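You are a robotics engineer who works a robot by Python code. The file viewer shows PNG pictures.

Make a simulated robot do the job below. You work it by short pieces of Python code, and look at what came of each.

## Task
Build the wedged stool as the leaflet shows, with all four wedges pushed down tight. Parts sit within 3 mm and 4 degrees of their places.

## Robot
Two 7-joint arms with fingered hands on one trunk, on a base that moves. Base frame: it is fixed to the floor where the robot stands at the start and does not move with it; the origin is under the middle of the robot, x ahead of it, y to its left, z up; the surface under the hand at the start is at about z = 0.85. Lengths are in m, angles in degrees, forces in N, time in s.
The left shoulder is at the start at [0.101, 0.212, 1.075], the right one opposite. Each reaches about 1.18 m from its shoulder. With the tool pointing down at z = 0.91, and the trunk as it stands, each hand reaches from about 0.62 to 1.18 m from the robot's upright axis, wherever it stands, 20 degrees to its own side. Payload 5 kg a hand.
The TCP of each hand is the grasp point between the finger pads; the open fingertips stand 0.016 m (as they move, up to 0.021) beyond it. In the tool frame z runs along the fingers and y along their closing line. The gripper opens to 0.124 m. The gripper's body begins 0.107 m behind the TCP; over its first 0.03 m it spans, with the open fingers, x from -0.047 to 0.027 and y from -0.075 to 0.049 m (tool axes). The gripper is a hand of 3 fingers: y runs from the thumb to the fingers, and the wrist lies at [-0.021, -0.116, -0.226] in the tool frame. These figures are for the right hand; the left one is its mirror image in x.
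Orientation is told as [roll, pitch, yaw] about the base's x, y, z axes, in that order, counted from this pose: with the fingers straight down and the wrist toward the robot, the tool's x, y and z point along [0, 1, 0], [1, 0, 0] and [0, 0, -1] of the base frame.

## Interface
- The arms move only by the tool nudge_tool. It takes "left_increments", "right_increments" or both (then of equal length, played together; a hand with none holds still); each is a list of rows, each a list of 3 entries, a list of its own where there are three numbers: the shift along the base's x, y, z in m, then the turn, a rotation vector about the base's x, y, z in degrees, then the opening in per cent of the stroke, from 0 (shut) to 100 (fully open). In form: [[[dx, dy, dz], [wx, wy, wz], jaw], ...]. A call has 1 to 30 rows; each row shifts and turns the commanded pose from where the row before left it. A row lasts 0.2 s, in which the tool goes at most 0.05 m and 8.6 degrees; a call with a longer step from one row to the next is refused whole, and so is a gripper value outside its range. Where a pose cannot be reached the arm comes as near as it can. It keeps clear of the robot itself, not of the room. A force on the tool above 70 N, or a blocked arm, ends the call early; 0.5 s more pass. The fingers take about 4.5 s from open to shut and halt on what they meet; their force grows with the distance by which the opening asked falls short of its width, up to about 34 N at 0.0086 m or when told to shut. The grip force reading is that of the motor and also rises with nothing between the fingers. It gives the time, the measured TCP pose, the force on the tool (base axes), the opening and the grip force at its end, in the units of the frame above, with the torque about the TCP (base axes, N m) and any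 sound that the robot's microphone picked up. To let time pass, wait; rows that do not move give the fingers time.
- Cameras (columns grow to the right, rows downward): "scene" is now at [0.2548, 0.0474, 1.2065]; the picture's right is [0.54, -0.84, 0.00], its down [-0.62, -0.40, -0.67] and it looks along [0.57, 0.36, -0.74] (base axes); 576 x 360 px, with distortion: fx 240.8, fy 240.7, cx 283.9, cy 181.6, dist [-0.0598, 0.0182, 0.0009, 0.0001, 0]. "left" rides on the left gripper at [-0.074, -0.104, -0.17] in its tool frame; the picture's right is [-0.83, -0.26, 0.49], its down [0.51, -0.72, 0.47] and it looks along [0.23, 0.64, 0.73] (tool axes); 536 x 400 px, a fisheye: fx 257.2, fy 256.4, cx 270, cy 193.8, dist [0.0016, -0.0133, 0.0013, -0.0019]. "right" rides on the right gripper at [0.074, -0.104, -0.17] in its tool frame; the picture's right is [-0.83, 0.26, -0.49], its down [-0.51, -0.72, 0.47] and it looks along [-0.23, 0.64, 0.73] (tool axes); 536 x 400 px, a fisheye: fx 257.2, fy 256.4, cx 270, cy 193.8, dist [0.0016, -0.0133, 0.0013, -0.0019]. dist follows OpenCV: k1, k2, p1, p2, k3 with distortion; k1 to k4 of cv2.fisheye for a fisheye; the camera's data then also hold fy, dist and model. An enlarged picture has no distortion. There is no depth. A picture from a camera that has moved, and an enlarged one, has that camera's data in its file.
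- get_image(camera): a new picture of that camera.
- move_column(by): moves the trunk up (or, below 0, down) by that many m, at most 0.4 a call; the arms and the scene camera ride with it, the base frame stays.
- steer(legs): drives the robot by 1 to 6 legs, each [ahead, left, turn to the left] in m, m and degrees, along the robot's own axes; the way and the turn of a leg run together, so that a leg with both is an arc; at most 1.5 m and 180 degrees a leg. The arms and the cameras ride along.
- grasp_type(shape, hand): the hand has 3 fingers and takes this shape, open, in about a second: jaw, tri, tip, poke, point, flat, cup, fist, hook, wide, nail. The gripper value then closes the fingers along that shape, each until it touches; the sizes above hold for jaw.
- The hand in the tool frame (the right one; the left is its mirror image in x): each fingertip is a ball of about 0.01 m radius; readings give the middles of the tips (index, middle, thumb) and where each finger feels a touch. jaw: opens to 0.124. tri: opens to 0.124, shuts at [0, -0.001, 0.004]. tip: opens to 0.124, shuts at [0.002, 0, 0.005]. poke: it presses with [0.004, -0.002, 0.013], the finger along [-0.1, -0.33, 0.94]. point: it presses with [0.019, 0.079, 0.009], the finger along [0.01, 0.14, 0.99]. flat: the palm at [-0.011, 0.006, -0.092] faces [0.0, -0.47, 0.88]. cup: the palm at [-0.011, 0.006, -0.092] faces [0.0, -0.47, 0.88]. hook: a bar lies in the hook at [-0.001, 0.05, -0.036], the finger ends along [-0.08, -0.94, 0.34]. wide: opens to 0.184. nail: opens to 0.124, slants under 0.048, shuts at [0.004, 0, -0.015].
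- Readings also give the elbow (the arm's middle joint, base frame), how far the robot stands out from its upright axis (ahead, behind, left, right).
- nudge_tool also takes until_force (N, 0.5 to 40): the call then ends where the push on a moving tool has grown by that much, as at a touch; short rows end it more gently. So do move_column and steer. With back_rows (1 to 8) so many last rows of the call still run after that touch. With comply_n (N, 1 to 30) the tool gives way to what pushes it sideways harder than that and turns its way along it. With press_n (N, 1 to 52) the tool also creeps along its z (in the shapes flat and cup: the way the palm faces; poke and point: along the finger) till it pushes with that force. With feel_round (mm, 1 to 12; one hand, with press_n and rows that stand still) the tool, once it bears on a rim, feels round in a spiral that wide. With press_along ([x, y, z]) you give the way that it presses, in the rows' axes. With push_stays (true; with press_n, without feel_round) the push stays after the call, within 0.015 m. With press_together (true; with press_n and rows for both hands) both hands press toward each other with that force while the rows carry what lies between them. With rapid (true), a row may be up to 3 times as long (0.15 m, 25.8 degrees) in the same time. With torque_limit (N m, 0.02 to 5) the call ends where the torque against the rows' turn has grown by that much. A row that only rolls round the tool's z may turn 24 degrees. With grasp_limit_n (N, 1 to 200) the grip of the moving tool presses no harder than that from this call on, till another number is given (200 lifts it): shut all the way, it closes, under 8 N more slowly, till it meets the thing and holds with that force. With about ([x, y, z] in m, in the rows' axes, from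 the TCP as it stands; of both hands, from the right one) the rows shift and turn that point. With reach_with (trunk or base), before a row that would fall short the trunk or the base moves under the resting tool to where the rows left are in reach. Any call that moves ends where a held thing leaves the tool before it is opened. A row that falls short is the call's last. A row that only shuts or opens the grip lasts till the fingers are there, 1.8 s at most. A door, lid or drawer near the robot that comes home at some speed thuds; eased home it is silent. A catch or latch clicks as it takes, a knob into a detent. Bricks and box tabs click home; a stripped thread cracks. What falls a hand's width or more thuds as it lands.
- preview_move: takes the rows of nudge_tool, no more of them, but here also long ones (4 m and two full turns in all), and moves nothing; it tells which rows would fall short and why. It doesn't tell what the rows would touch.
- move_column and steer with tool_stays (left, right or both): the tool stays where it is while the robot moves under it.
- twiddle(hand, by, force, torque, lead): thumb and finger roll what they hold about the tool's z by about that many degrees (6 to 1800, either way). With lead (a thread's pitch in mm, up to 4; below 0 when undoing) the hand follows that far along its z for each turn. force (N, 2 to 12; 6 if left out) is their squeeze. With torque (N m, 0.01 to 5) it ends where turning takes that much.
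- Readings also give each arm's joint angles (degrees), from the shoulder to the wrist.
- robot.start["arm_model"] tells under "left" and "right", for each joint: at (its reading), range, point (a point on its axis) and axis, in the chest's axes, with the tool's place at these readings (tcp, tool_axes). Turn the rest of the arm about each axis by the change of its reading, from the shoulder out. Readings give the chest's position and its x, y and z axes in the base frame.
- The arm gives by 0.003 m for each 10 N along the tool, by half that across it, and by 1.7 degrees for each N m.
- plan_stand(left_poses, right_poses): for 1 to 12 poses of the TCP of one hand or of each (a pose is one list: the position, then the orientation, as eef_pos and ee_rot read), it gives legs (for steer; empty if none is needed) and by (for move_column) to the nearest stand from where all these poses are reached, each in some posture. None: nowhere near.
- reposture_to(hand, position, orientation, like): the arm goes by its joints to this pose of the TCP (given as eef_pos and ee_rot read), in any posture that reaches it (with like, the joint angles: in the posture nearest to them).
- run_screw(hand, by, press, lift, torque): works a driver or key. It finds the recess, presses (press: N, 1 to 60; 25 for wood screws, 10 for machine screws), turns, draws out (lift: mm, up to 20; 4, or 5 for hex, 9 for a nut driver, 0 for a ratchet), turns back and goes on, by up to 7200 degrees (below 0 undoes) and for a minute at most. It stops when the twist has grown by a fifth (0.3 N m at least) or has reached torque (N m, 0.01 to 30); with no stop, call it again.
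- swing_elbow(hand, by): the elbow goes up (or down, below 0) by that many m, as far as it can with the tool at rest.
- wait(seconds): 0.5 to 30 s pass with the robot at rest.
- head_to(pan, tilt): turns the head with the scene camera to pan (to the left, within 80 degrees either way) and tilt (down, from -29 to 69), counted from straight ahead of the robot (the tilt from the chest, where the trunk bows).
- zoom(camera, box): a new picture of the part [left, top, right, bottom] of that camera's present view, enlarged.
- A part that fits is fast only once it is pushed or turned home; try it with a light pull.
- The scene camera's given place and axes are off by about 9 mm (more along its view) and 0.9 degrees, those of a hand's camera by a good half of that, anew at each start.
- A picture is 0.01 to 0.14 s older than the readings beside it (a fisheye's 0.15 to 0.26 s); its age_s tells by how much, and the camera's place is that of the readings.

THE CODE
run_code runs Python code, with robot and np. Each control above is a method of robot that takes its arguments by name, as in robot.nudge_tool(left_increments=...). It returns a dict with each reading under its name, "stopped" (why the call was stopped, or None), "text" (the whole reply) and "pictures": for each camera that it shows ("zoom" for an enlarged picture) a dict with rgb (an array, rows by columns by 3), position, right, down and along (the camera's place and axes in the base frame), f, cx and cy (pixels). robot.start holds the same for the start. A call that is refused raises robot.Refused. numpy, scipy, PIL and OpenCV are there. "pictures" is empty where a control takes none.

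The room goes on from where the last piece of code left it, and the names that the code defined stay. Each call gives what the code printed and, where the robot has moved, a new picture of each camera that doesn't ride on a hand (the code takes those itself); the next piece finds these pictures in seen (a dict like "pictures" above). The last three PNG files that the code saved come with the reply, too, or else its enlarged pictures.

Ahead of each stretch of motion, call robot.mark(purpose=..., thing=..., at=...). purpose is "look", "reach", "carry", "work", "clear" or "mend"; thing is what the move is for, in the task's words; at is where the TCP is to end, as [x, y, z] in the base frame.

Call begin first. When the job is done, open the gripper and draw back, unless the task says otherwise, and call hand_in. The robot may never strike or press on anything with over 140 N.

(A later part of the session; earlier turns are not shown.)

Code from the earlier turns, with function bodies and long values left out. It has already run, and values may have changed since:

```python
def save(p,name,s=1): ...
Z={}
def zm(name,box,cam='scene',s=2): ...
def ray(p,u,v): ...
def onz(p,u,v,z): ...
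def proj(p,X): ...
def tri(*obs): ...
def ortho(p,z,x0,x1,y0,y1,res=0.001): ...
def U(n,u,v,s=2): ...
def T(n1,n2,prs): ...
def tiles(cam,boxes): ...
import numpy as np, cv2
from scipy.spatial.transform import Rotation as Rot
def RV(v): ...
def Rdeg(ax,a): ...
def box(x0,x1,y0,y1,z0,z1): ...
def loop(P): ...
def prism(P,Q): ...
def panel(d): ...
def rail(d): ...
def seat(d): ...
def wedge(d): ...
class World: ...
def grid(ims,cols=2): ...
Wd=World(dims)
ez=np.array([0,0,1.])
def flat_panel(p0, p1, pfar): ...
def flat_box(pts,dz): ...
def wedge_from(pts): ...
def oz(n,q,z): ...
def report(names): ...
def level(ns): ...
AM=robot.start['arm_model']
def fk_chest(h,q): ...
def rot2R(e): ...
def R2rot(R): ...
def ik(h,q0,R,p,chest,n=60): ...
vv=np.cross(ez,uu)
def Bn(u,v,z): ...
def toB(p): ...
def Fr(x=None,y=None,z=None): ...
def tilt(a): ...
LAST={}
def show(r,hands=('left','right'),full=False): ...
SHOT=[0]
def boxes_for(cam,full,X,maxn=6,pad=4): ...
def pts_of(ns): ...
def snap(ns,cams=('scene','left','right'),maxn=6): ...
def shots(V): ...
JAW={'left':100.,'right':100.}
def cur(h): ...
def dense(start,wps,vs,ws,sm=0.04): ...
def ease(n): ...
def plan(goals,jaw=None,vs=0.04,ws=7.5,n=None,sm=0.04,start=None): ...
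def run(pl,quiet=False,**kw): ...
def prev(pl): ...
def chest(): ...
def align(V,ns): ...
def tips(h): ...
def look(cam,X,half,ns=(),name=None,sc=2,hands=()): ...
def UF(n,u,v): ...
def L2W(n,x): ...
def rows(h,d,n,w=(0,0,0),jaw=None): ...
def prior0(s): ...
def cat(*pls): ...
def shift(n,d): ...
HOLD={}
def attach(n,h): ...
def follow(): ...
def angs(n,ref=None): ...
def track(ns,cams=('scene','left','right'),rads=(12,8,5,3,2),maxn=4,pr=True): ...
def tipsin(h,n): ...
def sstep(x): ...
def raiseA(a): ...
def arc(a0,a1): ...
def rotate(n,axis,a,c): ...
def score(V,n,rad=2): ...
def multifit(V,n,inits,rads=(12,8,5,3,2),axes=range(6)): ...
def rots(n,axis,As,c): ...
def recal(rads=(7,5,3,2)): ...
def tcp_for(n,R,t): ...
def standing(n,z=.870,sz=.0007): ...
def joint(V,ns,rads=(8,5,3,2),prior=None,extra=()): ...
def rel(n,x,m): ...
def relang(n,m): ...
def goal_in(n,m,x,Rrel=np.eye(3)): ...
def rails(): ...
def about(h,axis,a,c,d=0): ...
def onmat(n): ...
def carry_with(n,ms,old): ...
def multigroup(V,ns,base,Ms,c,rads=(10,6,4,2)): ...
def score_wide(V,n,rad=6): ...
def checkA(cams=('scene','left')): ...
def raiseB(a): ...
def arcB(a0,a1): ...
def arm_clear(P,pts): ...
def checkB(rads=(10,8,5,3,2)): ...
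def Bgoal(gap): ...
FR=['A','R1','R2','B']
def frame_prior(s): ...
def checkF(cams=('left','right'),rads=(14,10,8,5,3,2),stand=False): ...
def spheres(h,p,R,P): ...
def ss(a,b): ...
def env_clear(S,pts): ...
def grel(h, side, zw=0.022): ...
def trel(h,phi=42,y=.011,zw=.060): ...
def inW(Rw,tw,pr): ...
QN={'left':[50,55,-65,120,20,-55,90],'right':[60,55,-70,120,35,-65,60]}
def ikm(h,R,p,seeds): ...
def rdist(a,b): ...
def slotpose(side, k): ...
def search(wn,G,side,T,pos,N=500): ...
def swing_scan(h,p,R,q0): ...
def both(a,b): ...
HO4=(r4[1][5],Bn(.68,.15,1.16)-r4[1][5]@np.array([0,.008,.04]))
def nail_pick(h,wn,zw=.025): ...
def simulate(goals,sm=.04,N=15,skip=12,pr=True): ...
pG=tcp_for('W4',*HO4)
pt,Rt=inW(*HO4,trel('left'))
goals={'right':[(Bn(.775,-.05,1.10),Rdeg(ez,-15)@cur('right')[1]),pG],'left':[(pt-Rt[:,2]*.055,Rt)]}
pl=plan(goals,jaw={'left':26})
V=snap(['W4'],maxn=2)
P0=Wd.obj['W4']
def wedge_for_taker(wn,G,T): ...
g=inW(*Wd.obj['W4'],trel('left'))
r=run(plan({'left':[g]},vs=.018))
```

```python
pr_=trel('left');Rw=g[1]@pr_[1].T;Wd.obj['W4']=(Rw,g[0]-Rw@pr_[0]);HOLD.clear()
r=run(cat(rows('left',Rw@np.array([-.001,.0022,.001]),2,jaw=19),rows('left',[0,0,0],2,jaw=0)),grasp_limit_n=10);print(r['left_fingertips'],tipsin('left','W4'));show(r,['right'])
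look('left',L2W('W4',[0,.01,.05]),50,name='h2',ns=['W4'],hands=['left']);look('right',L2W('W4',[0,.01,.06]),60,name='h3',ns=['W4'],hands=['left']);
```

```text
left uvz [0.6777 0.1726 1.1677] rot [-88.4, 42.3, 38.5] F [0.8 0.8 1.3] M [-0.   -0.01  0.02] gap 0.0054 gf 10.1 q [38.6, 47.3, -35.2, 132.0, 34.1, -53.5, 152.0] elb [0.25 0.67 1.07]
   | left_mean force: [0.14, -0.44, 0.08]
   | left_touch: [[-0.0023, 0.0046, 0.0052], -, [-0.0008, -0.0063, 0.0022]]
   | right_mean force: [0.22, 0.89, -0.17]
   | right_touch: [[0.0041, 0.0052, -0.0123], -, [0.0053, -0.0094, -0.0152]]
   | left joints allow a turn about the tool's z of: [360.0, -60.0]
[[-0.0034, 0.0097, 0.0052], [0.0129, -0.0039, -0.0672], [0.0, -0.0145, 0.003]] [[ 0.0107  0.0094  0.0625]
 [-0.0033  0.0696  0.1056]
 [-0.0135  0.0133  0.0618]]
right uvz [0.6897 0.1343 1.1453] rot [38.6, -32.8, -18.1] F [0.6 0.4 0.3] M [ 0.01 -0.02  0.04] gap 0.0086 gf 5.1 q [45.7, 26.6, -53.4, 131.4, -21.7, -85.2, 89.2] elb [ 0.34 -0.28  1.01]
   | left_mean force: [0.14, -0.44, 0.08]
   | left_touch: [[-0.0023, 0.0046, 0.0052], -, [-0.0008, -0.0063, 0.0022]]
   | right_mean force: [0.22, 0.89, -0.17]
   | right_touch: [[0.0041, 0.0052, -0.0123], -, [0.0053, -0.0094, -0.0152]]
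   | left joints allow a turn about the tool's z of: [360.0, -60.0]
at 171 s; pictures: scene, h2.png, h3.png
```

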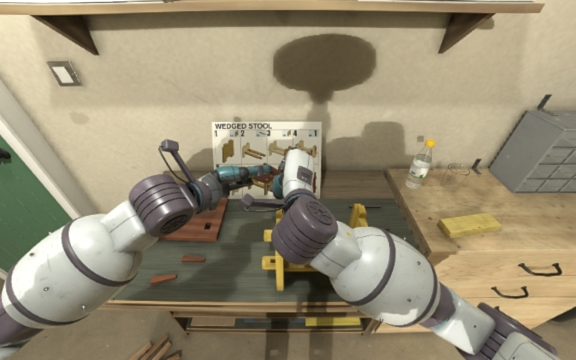

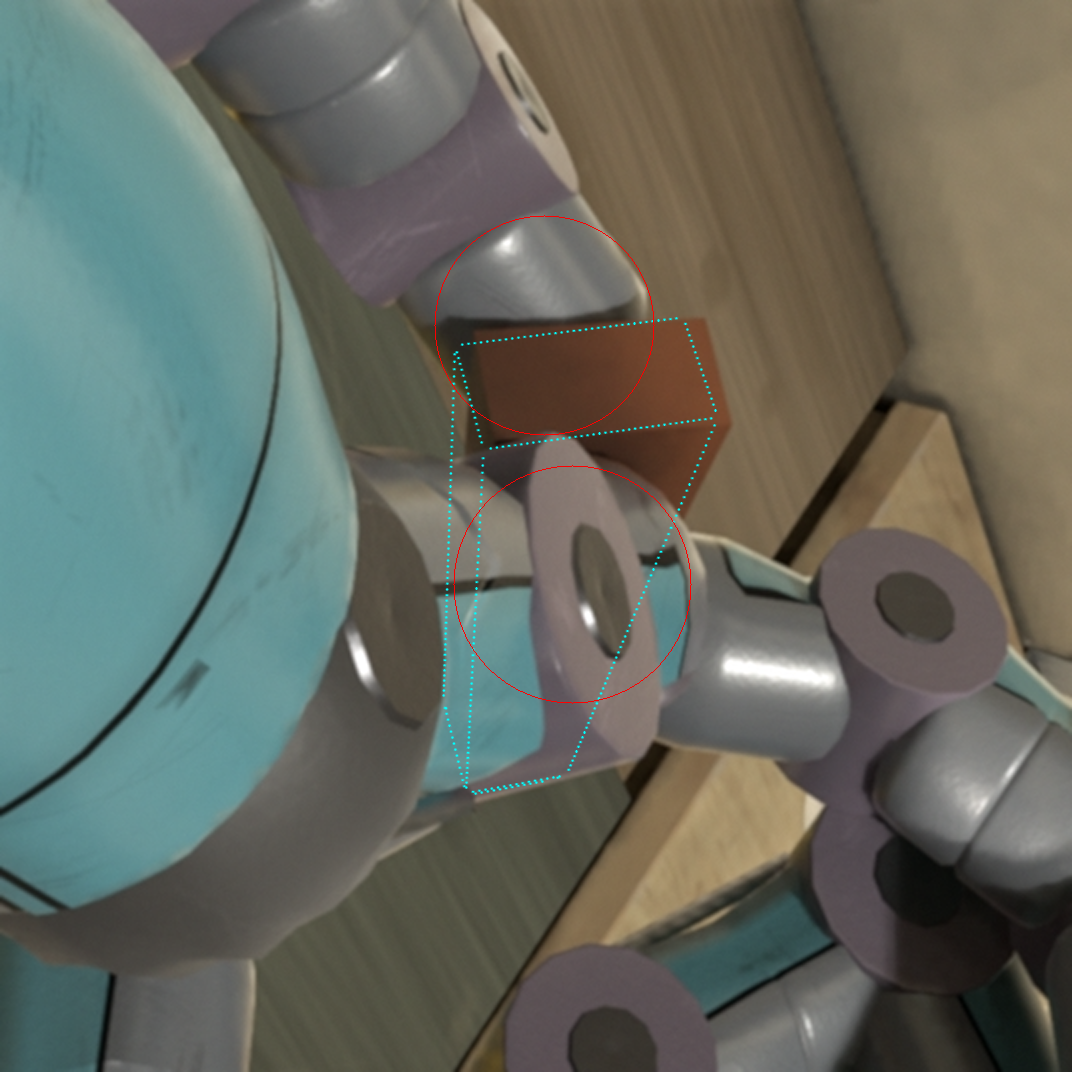

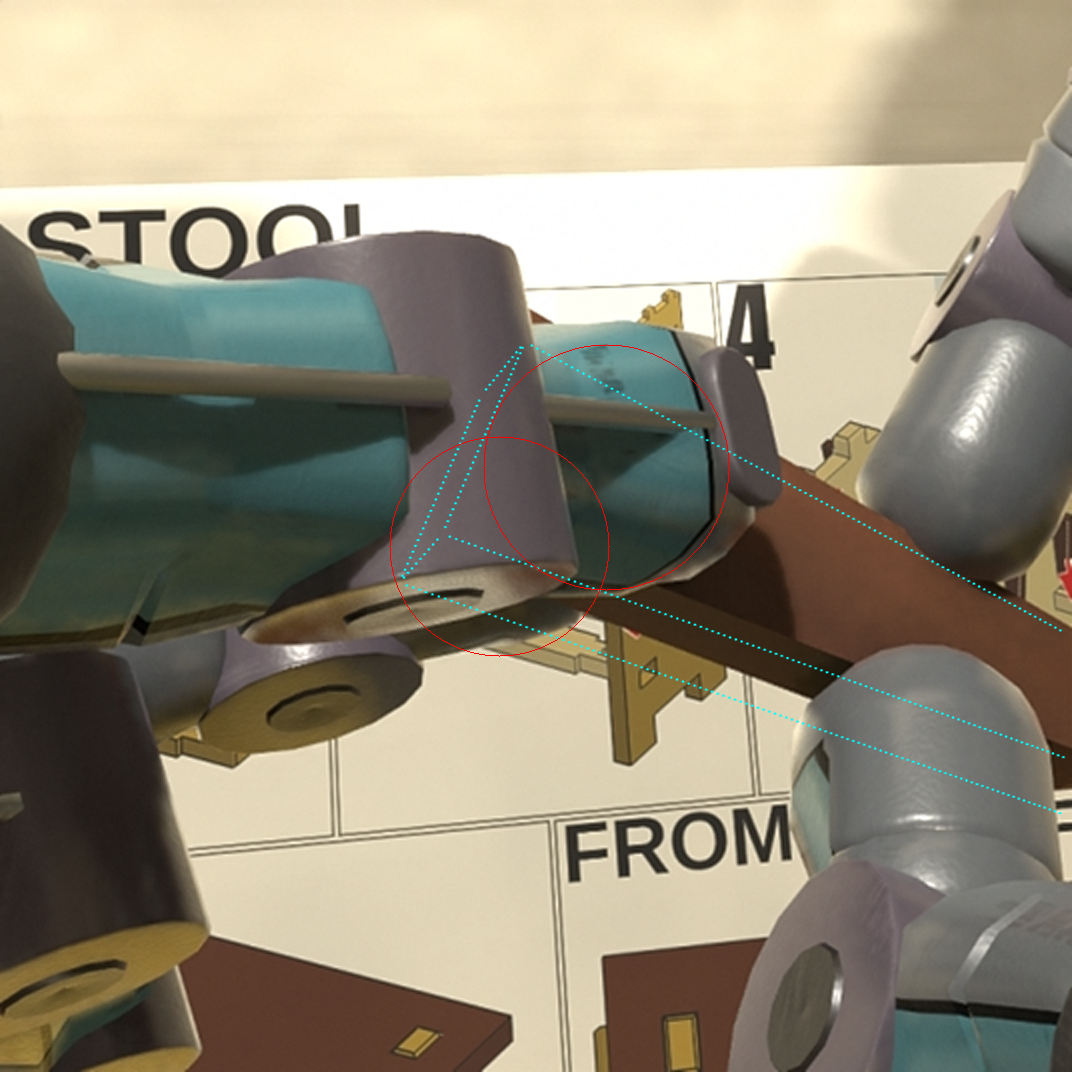

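```python
attach('W4','left')
robot.mark(purpose='clear',thing='first wedge',at=(cur('right')[0]-Rw[:,2]*.05).tolist())
r=run(cat(rows('right',[0,0,0],1,jaw=24),rows('right',[0,0,0],1,jaw=24),rows('right',-Rw[:,2]*.012,1,jaw=24),rows('right',-Rw[:,2]*.04+ez*.015,2,jaw=24)))
follow();V=snap(['W4'],maxn=2)
joint(V,['W4'],rads=(20,14,10,6,3,2));print(tipsin('left','W4'));attach('W4','left');print(rdist(HOLD['W4'][1].T,trel('left')[1]))
save(grid([Wd.draw(p,['W4'],1) for p in V],3),'g.png')
```

```text
right uvz [0.6839 0.0899 1.1344] rot [38.6, -32.8, -18.1] F [-0.4 -0.5 -0.2] M [-0.02 -0.03  0.01] gap 0.0295 gf 0.0 q [42.8, 32.8, -50.9, 133.9, -19.8, -81.6, 91.0] elb [ 0.31 -0.33  1.02]
   | left_touch: [[-0.0026, 0.0045, 0.0043], -, [-0.0014, -0.0059, 0.0033]]
   | right joints allow a turn about the tool's z of: [80.0, -350.0]
n 141 med 0.693 in1 0.567
('left', 66) [-1.   0.2  0.1 -0.4 -1.8  0.4]
('right', 66) [-1.1 -0.7 -0.   0.9 -1.7  0.7]
[[ 0.0118  0.0109  0.0602]
 [-0.006   0.0697  0.1102]
 [-0.0127  0.0122  0.0605]]
7.580059849538186
at 174 s; pictures: scene, g.png
```

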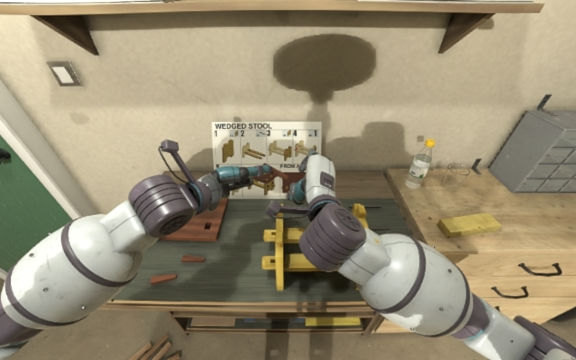

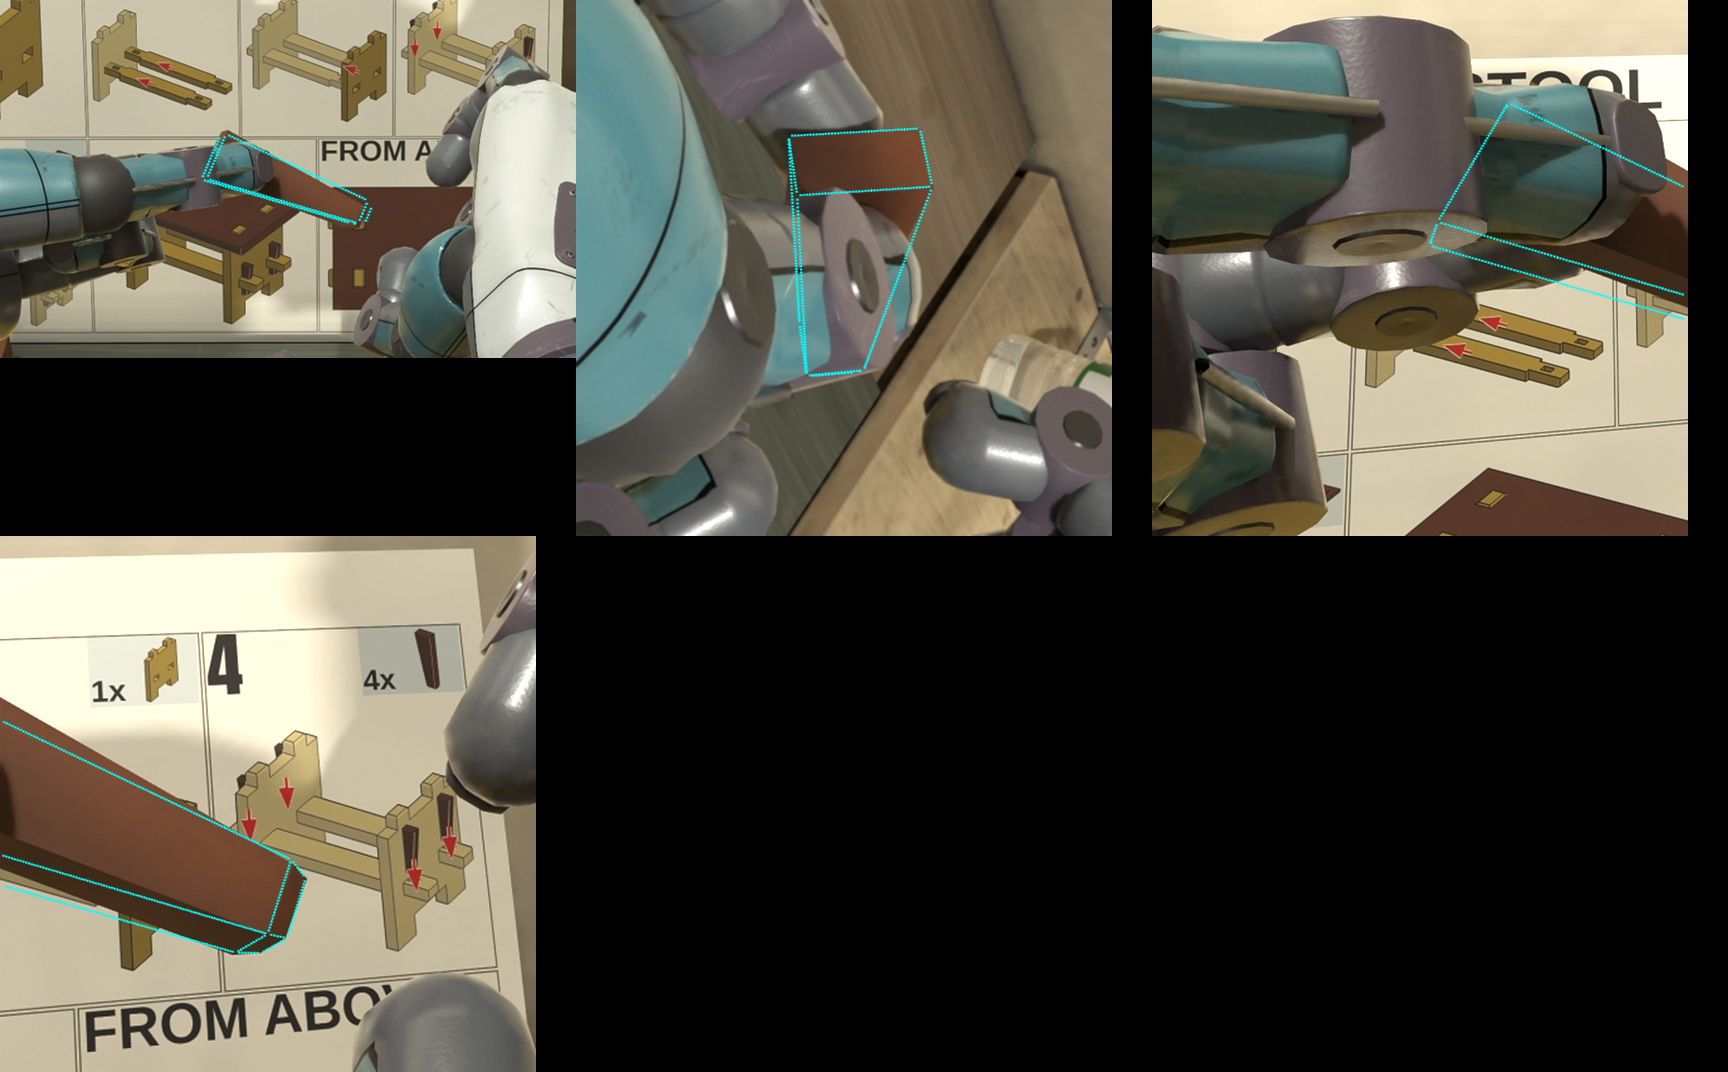

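```python
Wd.d.update(w_k=.0013,w_c=.0025)
P0=Wd.obj['W4'];Wd.fit([([p for p in V if p['cam']=='right'][1:],['W4'])],[('obj','W4')],rads=(24,16,10,6,3,2));Pr=Wd.obj['W4']
print('right cam vs joint',np.degrees(Rot.from_matrix(P0[0].T@Pr[0]).as_rotvec()),(Pr[1]-P0[1])@P0[0])
Wd.fit([([p for p in V if p['cam']=='left'],['W4'])],[('obj','W4',(0,1,2))],rads=(24,16,10,6,3,2),prior=lambda s:(s.obj['W4'][1]-Pr[1])/.0008);print((Wd.obj['W4'][1]-Pr[1])@Pr[0],tipsin('left','W4'));attach('W4','left')
def grel(h,side,zw=None):
    zw=zw or (.025 if side=='index' else .016);k=1 if side=='index' else -1;sx=(1 if h=='right' else -1)*k;R=Fr(x=sx*ez,z=np.array([1.,0,0]))
    return np.array([.0115,.005+zw/14,zw-.004*k]),R
r1=search('W1','left','middle','right',Bn(.66,.20,1.17),150)
```

```text
n 174 med 0.166 in1 0.925
right cam vs joint [ 2.1869 -4.2704  3.551 ] [ 0.0083 -0.0028 -0.0046]
n 47 med 0.796 in1 0.574
[ 0.0004  0.0038 -0.0011] [[ 0.0089  0.012   0.0648]
 [-0.0015  0.0735  0.1136]
 [-0.0154  0.0149  0.0669]]
W1 [107.049  89.16    0.052   0.07    0.91 ] [[-0.53, 0.43, -0.73], [-0.81, -0.52, 0.28], [-0.27, 0.74, 0.62]] {'left': [123, 15, -119, 96, 94, -105, 86], 'right': [40, -4, -56, 119, -64, -100, 57]}
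W1 [107.585  95.484   0.052   0.077   0.89 ] [[-0.32, 0.47, -0.83], [-0.94, -0.27, 0.21], [-0.12, 0.84, 0.52]] {'left': [120, 22, -110, 106, 78, -102, 82], 'right': [37, -10, -56, 108, -84, -101, 60]}
W1 [107.702  92.445   0.05    0.059   0.901] [[-0.68, 0.09, -0.73], [-0.67, -0.47, 0.57], [-0.29, 0.88, 0.38]] {'left': [114, 26, -104, 92, 99, -104, 83], 'right': [45, -1, -58, 120, -55, -102, 37]}
at 174 s; pictures: none, as the robot has not moved
```

```python
seedsL=[QN['left'],[70,60,-70,100,-90,60,140],[90,60,-100,90,-60,90,60],[100,60,-120,90,120,-90,-120],[65,82,-82,95,125,-50,-85]]
for wn in ('W2','W3'):
    p,R=inW(*Wd.obj[wn],grel('left','index'))
    for q0 in seedsL:
        q,e,P=ik('left',q0,R,p,chest(),40);print(wn,np.round(q),round(e,3),np.round(toB(P[3]),2))
def search2(G,side,T,poss,qG,qT,N=250,seed=2):
    RG_=chest()[0]@fk_chest(G,qG)[0];RT_=chest()[0]@fk_chest(T,qT)[0];res=[];fp=pts_of(FR)[::3]
    Rs=Rot.random(3000,random_state=seed).as_matrix();cost=np.array([np.hypot(rdist(R@grel(G,side)[1],RG_),rdist(R@trel(T)[1],RT_)) for R in Rs])
    for k,i in enumerate(np.argsort(cost)[:N]):
      for pos in poss:
        Rw=Rs[i];tw=pos-Rw@np.array([0,.008,.04]);Ss={};ok=True;qs={};m=0
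        for h,pr,q0 in ((G,grel(G,side),qG),(T,trel(T),qT)):
            p,R=inW(Rw,tw,pr);q,e,P=ik(h,q0,R,p,chest(),22);rg=np.array(AM[h]['range'])
            if e>2e-3: ok=False;break
            Ss[h]=spheres(h,p,R,P);qs[h]=q;m=max(m,abs((q-rg.mean(1))/(rg[:,1]-rg[:,0])*2).max())
        if not ok: continue
        cl=ss(Ss[G][12:],Ss[T][12:]).min();ec=min(np.min(env_clear(Ss[h],fp)) for h in Ss)
        res.append((cost[i]+1500*max(0,.05-cl)+1500*max(0,.05-ec)+400*max(0,m-.8),cost[i],cl,ec,m,(Rw,tw),qs,pos))
    res.sort(key=lambda x:x[0])
    for x in res[:3]: print(np.round(x[:5],3),np.round(toB(x[7]),2),np.round(toB(x[5][0].T),2).tolist(),{h:np.round(q).astype(int).tolist() for h,q in x[6].items()})
    return res
qTB,e,P=ik('right',QN['right'],*inW(*slotpose('right',1),trel('right'))[::-1],chest());print(np.round(qTB),e)
qG1,e,P=ik('left',QN['left'],*inW(*Wd.obj['W1'],grel('left','middle'))[::-1],chest());print(np.round(qG1),e)
r1=search2('left','middle','right',[Bn(.72,.12,1.2),Bn(.72,.25,1.2)],qG1,qTB,200)
```

```text
W2 [  65.  -23.   73.   83.  -87. -115.  126.] 0.075 [0.44 0.18 1.1 ]
W2 [ 79.  56. -93.  96. -77.  95.  47.] 0.0 [0.34 0.71 1.25]
W2 [  87.   55. -103.   96.  -74.   91.   46.] 0.0 [0.36 0.7  1.28]
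W2 [  86.   55. -103.   96.  106.  -91. -134.] 0.0 [0.36 0.7  1.28]
W2 [  80.   56.  -94.   96.  103.  -95. -133.] 0.0 [0.35 0.71 1.25]
W3 [ 62.  82. -79.  95. 124. -51. -86.] 0.0 [0.15 0.8  1.3 ]
W3 [ 52.  81. -68.  95. -58.  52.  96.] 0.0 [0.15 0.8  1.29]
W3 [ 74.  82. -93.  95. -53.  49.  93.] 0.0 [0.16 0.8  1.31]
W3 [ 77.  82. -96.  95. 127. -49. -87.] 0.0 [0.16 0.8  1.32]
W3 [ 59.  82. -76.  95. 124. -51. -85.] 0.0 [0.15 0.8  1.3 ]
[ 51.  72. -63. 116.  66. -24.  58.] 3.702768293880923e-16
[ 54.  66. -73. 121.  28. -55.  61.] 7.179878347400846e-17
[145.715  96.649   0.063   0.053   0.923] [0.72 0.12 1.2 ] [[-0.54, -0.09, -0.84], [-0.65, -0.59, 0.48], [-0.53, 0.81, 0.26]] {'left': [109, 19, -93, 82, 92, -106, 95], 'right': [62, 25, -70, 128, -36, -94, 57]}
[145.793 115.757   0.078   0.085   0.875] [0.72 0.12 1.2 ] [[-0.6, -0.53, -0.6], [-0.49, -0.35, 0.8], [-0.64, 0.77, -0.05]] {'left': [93, 27, -71, 83, 97, -101, 96], 'right': [73, 30, -77, 129, -18, -92, 37]}
[149.204 115.757   0.062   0.06    0.884] [0.72 0.25 1.2 ] [[-0.6, -0.53, -0.6], [-0.49, -0.35, 0.8], [-0.64, 0.77, -0.05]] {'left': [94, 39, -71, 86, 100, -102, 88], 'right': [78, 13, -82, 118, -19, -98, 39]}
at 174 s; pictures: none, as the robot has not moved
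```

```python
def wedge_goal(pn,rn,zt,off=.003,tiltd=2):
    R=Wd.obj[pn][0];s=1 if pn=='A' else -1;x=rel(rn,[0,s*.126,0],pn)[0]
    return R@Rdeg([1,0,0],-tiltd),L2W(pn,[x,.009+off,.088+zt])
g=tcp_for('W4',*wedge_goal('A','R2',.014,.005))
robot.mark(purpose='carry',thing='first wedge',at=(g[0]-ez*.055).tolist())
goals={'left':[(g[0]+ez*.09+vv*.03,g[1]),(g[0]+ez*.02+vv*.008,g[1]),g],'right':[(Bn(.70,.0,1.13),tilt(0))]}
simulate(goals);pl=plan(goals,vs=.025,ws=6);prev(pl);r=run(pl)
def wedge_check(wn,pn,rn,cams=('scene',),rads=(16,10,6,3,2),sp=.001,sr=.03):
    follow();P0=Wd.obj[wn];SHOT[0]+=1;V=[]
    for c in cams:
        full=robot.get_image(camera=c)['pictures'][c];V+=tiles(c,boxes_for(c,full,pts_of([wn]),1,pad=8)+boxes_for(c,full,pts_of([pn]),3))
    for p in V: p['shot']=SHOT[0]
    for c in cams: Wd.fit([([p for p in V if p['cam']==c],FR)],[('shot',(c,SHOT[0]))],rads=(14,10,6,3) if c!='scene' else (5,3),verbose=False)
    Wd.fit([(V,FR+[wn])],[('obj',wn)],rads=rads,prior=lambda s:np.r_[(L2W(wn,[0,.011,.06])-P0[1]-P0[0]@[0,.011,.06])/sp,Rot.from_matrix(s.obj[wn][0]@P0[0].T).as_rotvec()/sr])
    s=1 if pn=='A' else -1;print(wn,'tip edge vs slot mm',np.round((rel(wn,[0,0,0],pn)-[rel(rn,[0,s*.126,0],pn)[0],.009,.088])*1000,1),'ang',relang(wn,pn))
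    save(grid([Wd.draw(p,FR+[wn],1) for p in V],3),'g.png');return V
V=wedge_check('W4','A','R2',('scene','left'))
look('scene',L2W('W4',[0,.005,.02]),22,name='h1',ns=['W4']);look('right',L2W('W4',[0,.005,.02]),40,name='h3',ns=['W4']);
```

```text
L err 0.000 fingers 0.013 arm 0.087 table 0.205 leaflet 0.272 | R err 0.000 fingers 0.058 arm 0.054 table 0.134 leaflet 0.274 | hands 0.059 {'left': [57, 54, -59, 124, 47, -51, 86], 'right': [65, 38, -46, 121, 39, -101, 55]}
18 rows: every row is in reach
left fingertips at the last pose, as now bent (base frame): [[0.606, 0.302, 1.037], [0.582, 0.361, 1.083], [0.581, 0.299, 1.039]]
right fingertips at the last pose, as now bent (base frame): [[0.708, 0.159, 1.144], [0.682, 0.136, 1.186], [0.658, 0.147, 1.145]]
left uvz [0.6465 0.1707 1.0385] rot [-42.6, 6.2, 15.1] F [-0.3 -0.3  0.2] M [-0.08  0.03  0.01] gap 0.0053 gf 10.0 q [56.1, 54.4, -58.3, 124.1, 47.6, -51.1, 85.9] elb [0.3  0.7  1.16]
right uvz [ 0.7012 -0.0008  1.1296] rot [-0.4, -0.3, 12.6] F [0.2 1.  0.2] M [-0.02 -0.01 -0.04] gap 0.0295 gf 0.0 q [64.7, 38.0, -46.0, 120.7, 38.4, -100.7, 54.3] elb [ 0.4  -0.37  1.15]
   | left_touch: [[-0.0033, 0.0052, 0.0046], -, [-0.0008, -0.0055, 0.0037]]
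   | left joints allow a turn about the tool's z of: [30.0, -110.0]
   | right joints allow a turn about the tool's z of: [100.0, -230.0]
n 112 med 0.797 in1 0.58
W4 tip edge vs slot mm [-3.8  9.9 17.6] ang [ 2.04  3.62 -1.69]
at 178 s; pictures: scene, g.png, h1.png, h3.png
```

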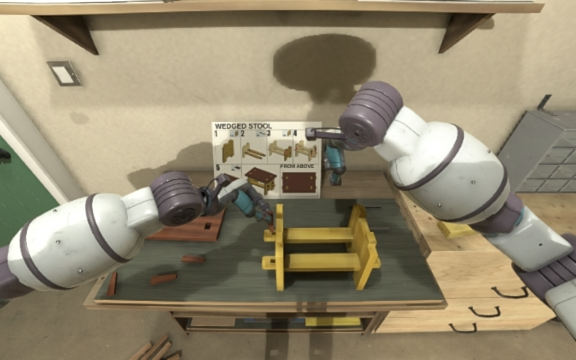

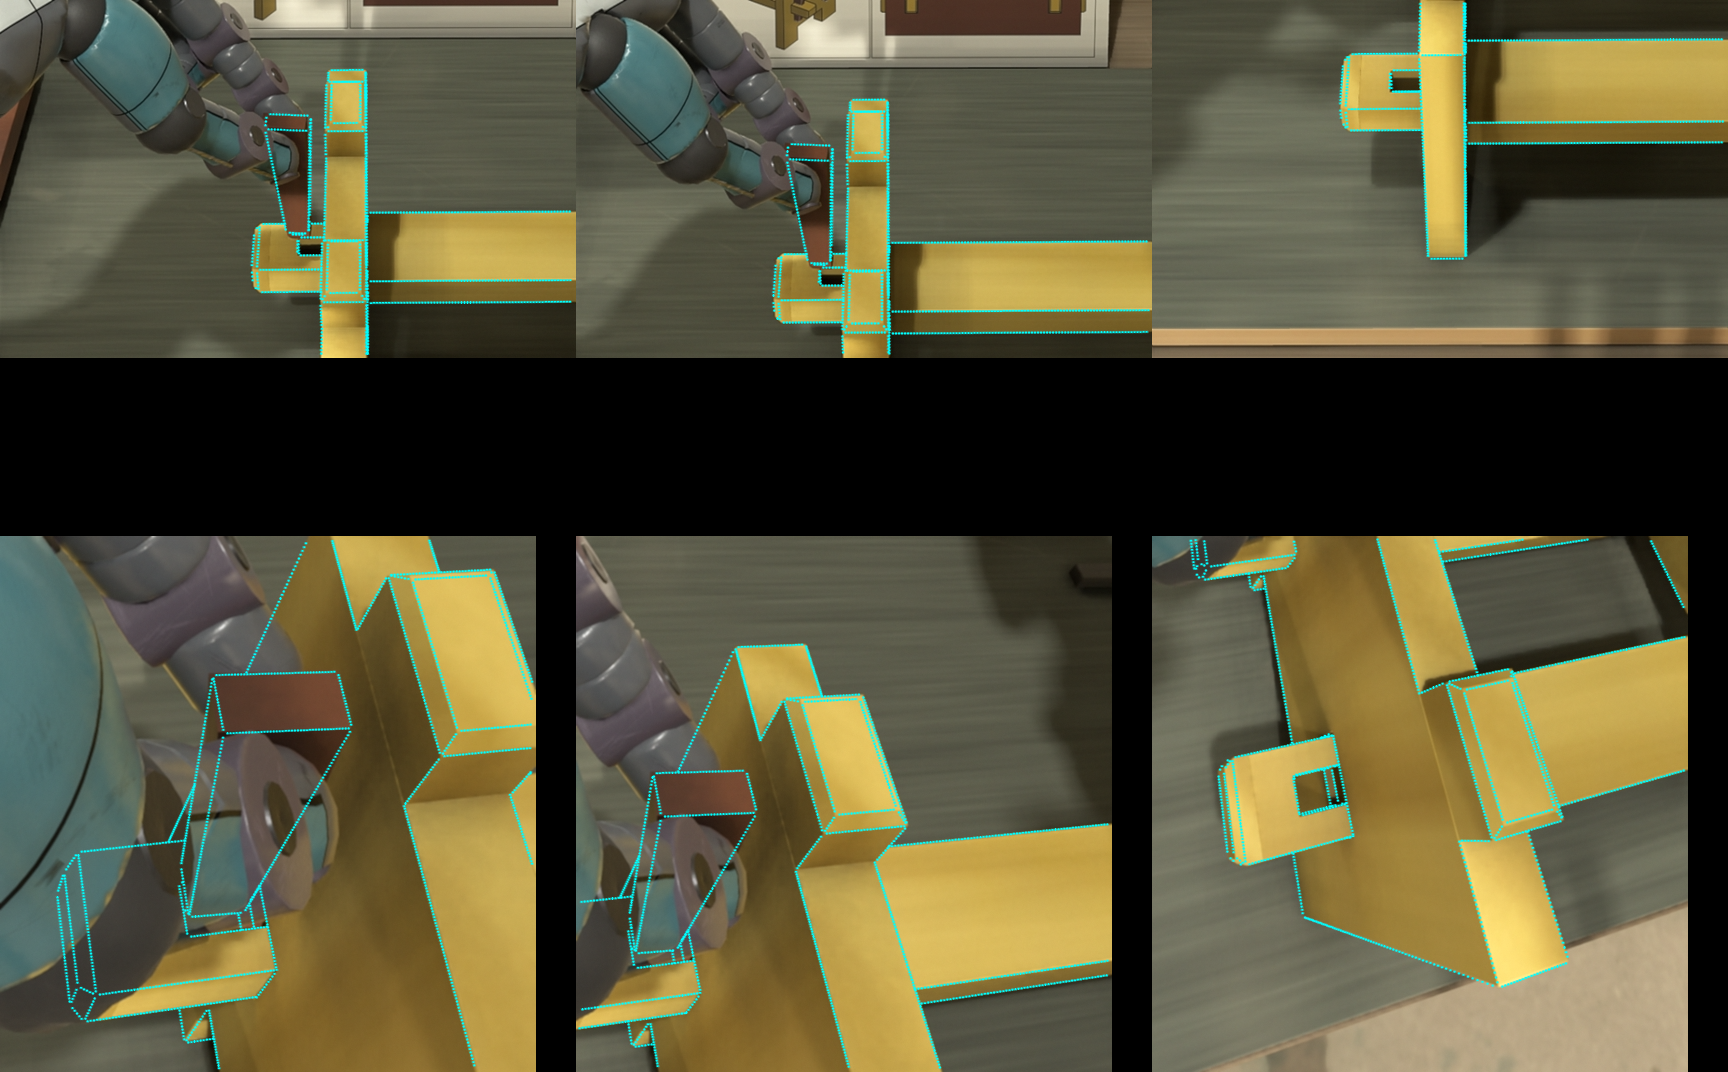

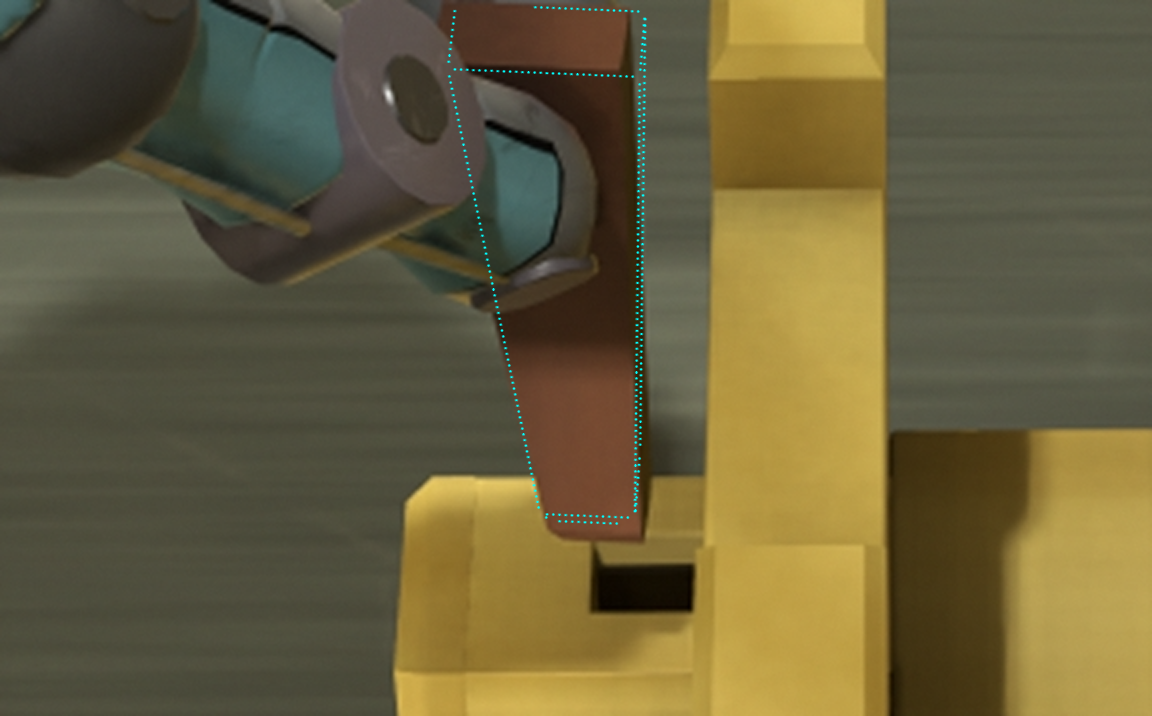

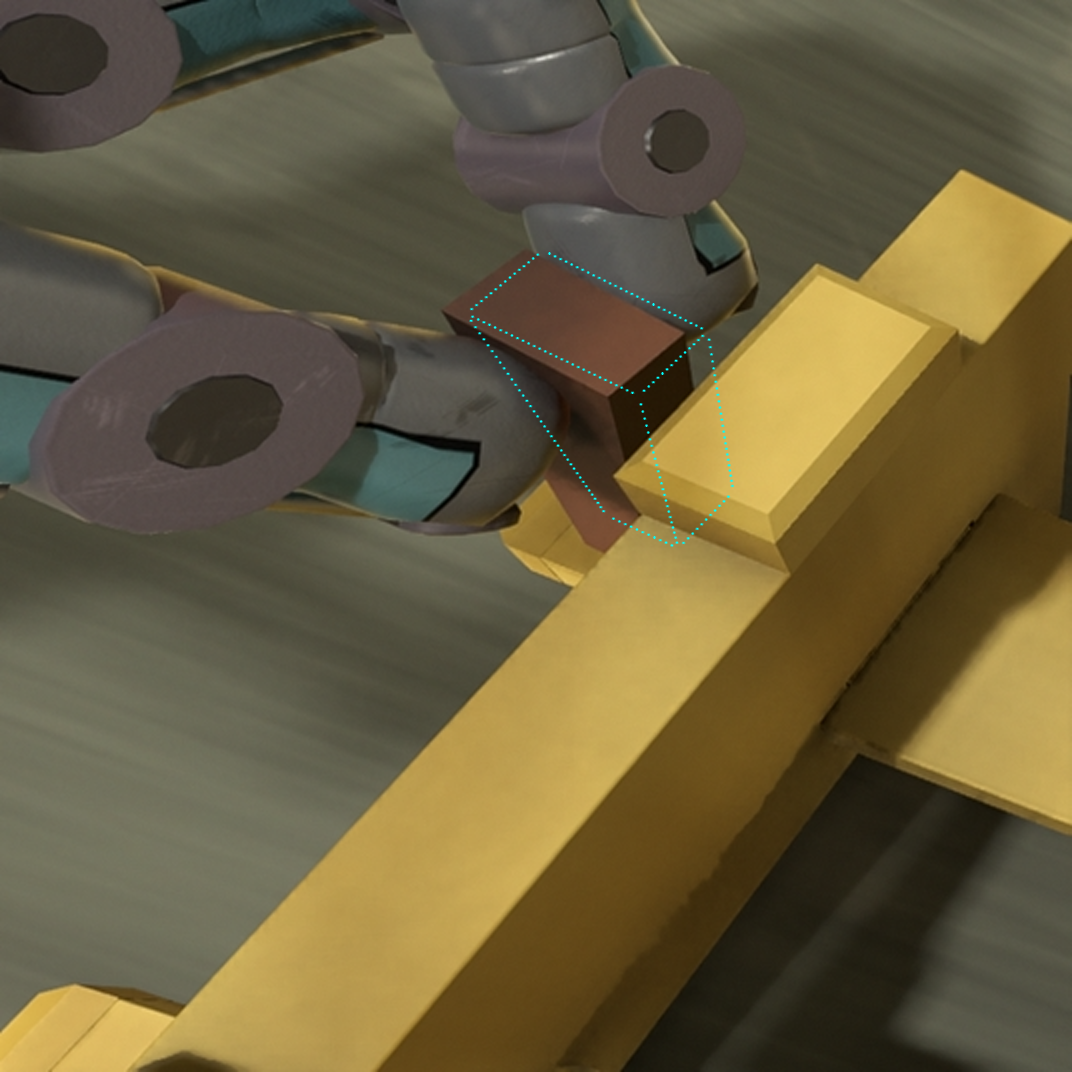

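```python
import inspect
print(cur('left'), toB(cur('left')[0]))
```

```text
(array([0.595 , 0.305 , 1.0385]), array([[-0.2623,  0.9598,  0.0996],
       [ 0.6916,  0.259 , -0.6742],
       [-0.6729, -0.108 , -0.7318]])) [0.6465 0.1707 1.0385]
at 178 s; pictures: none, as the robot has not moved
```

```python
follow()
X=L2W('W4',[0,.007,.025])
ims=[look('scene',X,28,ns=['W4','A','R2'],name='a'),look('left',X,70,ns=['W4','A','R2'],name='b'),look('right',X,60,ns=['W4','A','R2'],name='c')]
print([i.shape for i in ims])
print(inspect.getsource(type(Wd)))
```

```text
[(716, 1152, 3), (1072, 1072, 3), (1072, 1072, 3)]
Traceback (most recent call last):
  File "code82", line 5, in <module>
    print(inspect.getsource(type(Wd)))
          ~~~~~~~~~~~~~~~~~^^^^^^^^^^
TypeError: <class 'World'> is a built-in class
at 178 s; pictures: a.png, b.png, c.png
```

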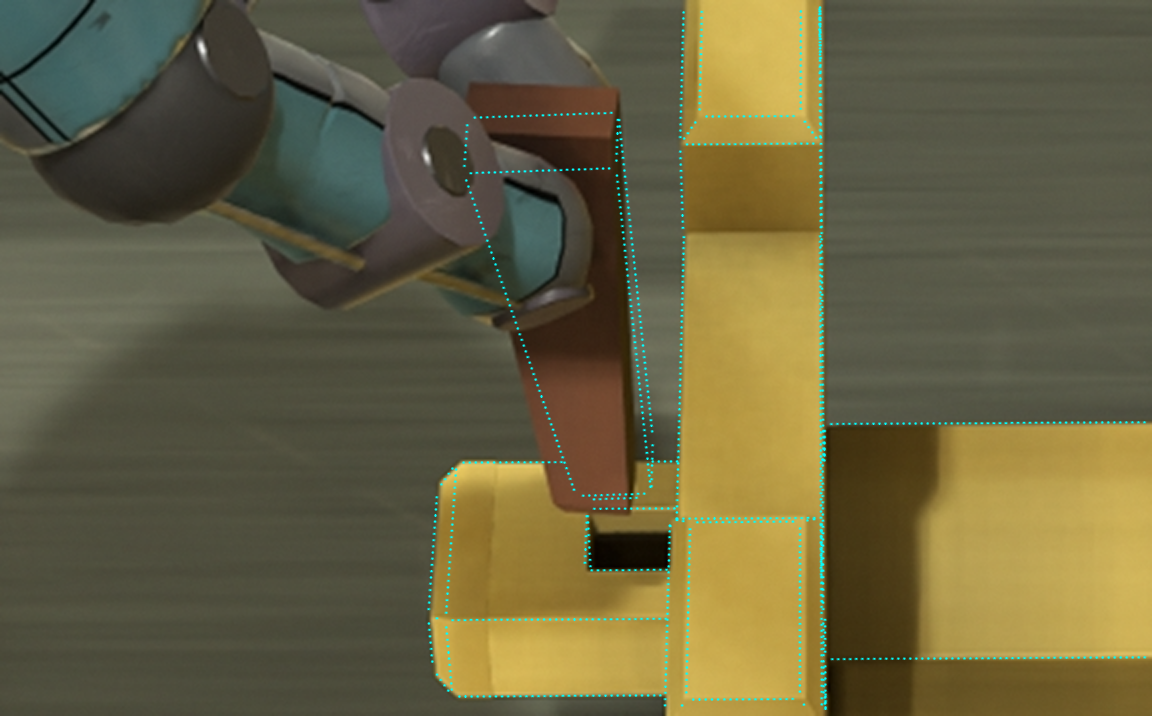

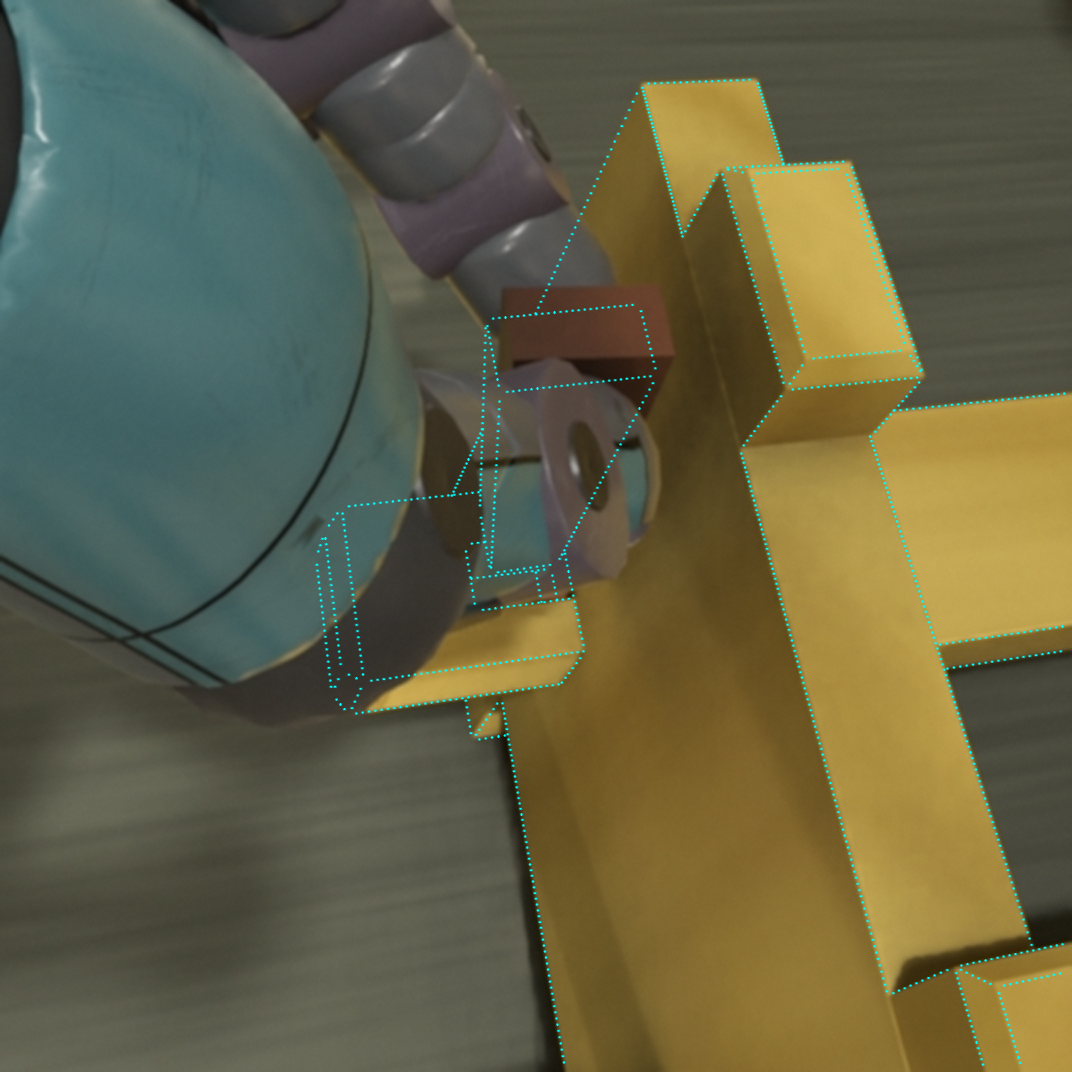

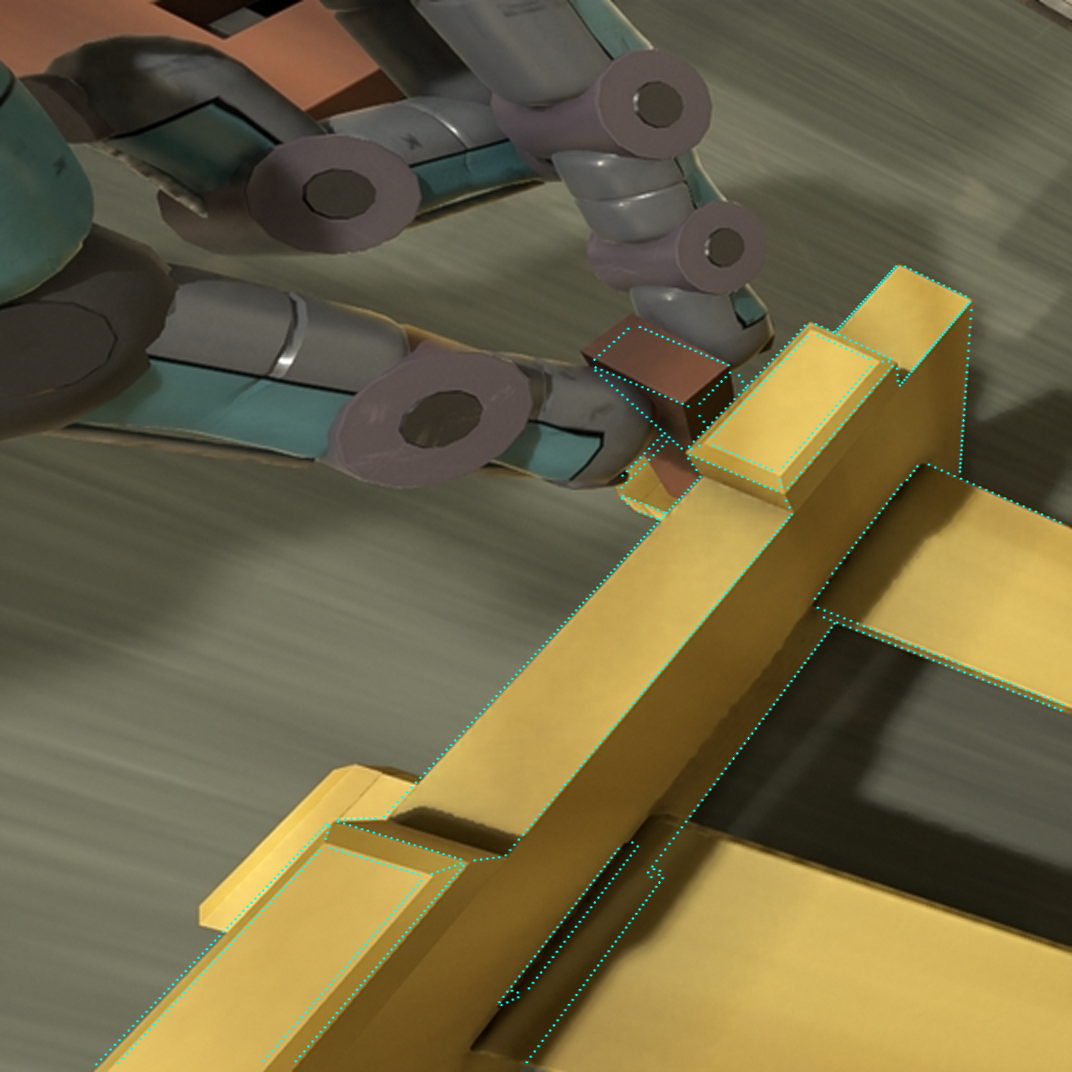

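```python
from scipy.optimize import least_squares
def ptfit(n,obs,pr=True):
    R0,t0=Wd.obj[n]
    def res(x):
        R=Rot.from_rotvec(x[3:]).as_matrix()@R0;t=t0+x[:3];o=[]
        for k,X,px in obs:
            a=(np.ravel(Wd.proj(Z[k],R@np.array(X)+t))[:2]+.5)*2-.5;o+=list(a-np.array(px))
        return np.array(o)
    s=least_squares(res,np.zeros(6),x_scale=[.001]*3+[.02]*3)
    Wd.obj[n]=(Rot.from_rotvec(s.x[3:]).as_matrix()@R0,t0+s.x[:3])
    if pr: print('res',np.round(s.fun,1))
def wrep(wn,pn,rn):
    s=1 if pn=='A' else -1;o=np.array([rel(rn,[0,s*.126,0],pn)[0],.009,.088]);print(wn,'tip edge vs slot mm',np.round((rel(wn,[0,0,0],pn)-o)*1000,1),'head',np.round((rel(wn,[0,0,.07],pn)-o)*1000,1),'ang',relang(wn,pn))
FS,FL,NS,NL=(.005,0,.07),(.005,.02,.07),(-.005,0,.07),(-.005,.02,.07)
ptfit('W4',[('a',FS,(619,88)),('a',FL,(469,84)),('a',NS,(613,137)),('a',(-.005,0,0),(629,513)),('a',(-.005,.01,0),(557,511)),
 ('b',FS,(660,286)),('b',FL,(501,289)),('b',NS,(675,355)),('b',NL,(513,361)),('c',FS,(731,366)),('c',FL,(629,316)),('c',NS,(685,404)),('c',NL,(582,353))])
wrep('W4','A','R2')
save(grid([Wd.draw(Z[k],['W4','A','R2'],1) for k in 'abc'],3),'g.png')
save(Wd.draw(Z['a'],['W4','A','R2'],2),'a.png')
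print(tipsin('left','W4'));print(LAST['left_fingertips'])
```

```text
res [ 2.1 -1.6  1.9 -2.1  1.7  0.5 -0.   0.4  0.3 -0.  -2.6  1.3  1.   2.5 -0.8  2.   1.2  2.2 -1.1 -3.3  1.7 -3.5 -0.4 -1.9 -1.5 -2.2]
W4 tip edge vs slot mm [-7.2  8.7 20.5] head [-0.8  8.6 90.2] ang [-0.09  5.27 -2.97]
[[ 0.0125  0.0115  0.059 ]
 [-0.0078  0.0754  0.1036]
 [-0.0129  0.0134  0.0587]]
[[-0.0047, 0.0119, 0.0059], [0.0131, -0.0028, -0.0712], [-0.001, -0.0132, 0.0035]]
at 178 s; pictures: g.png, a.png
```

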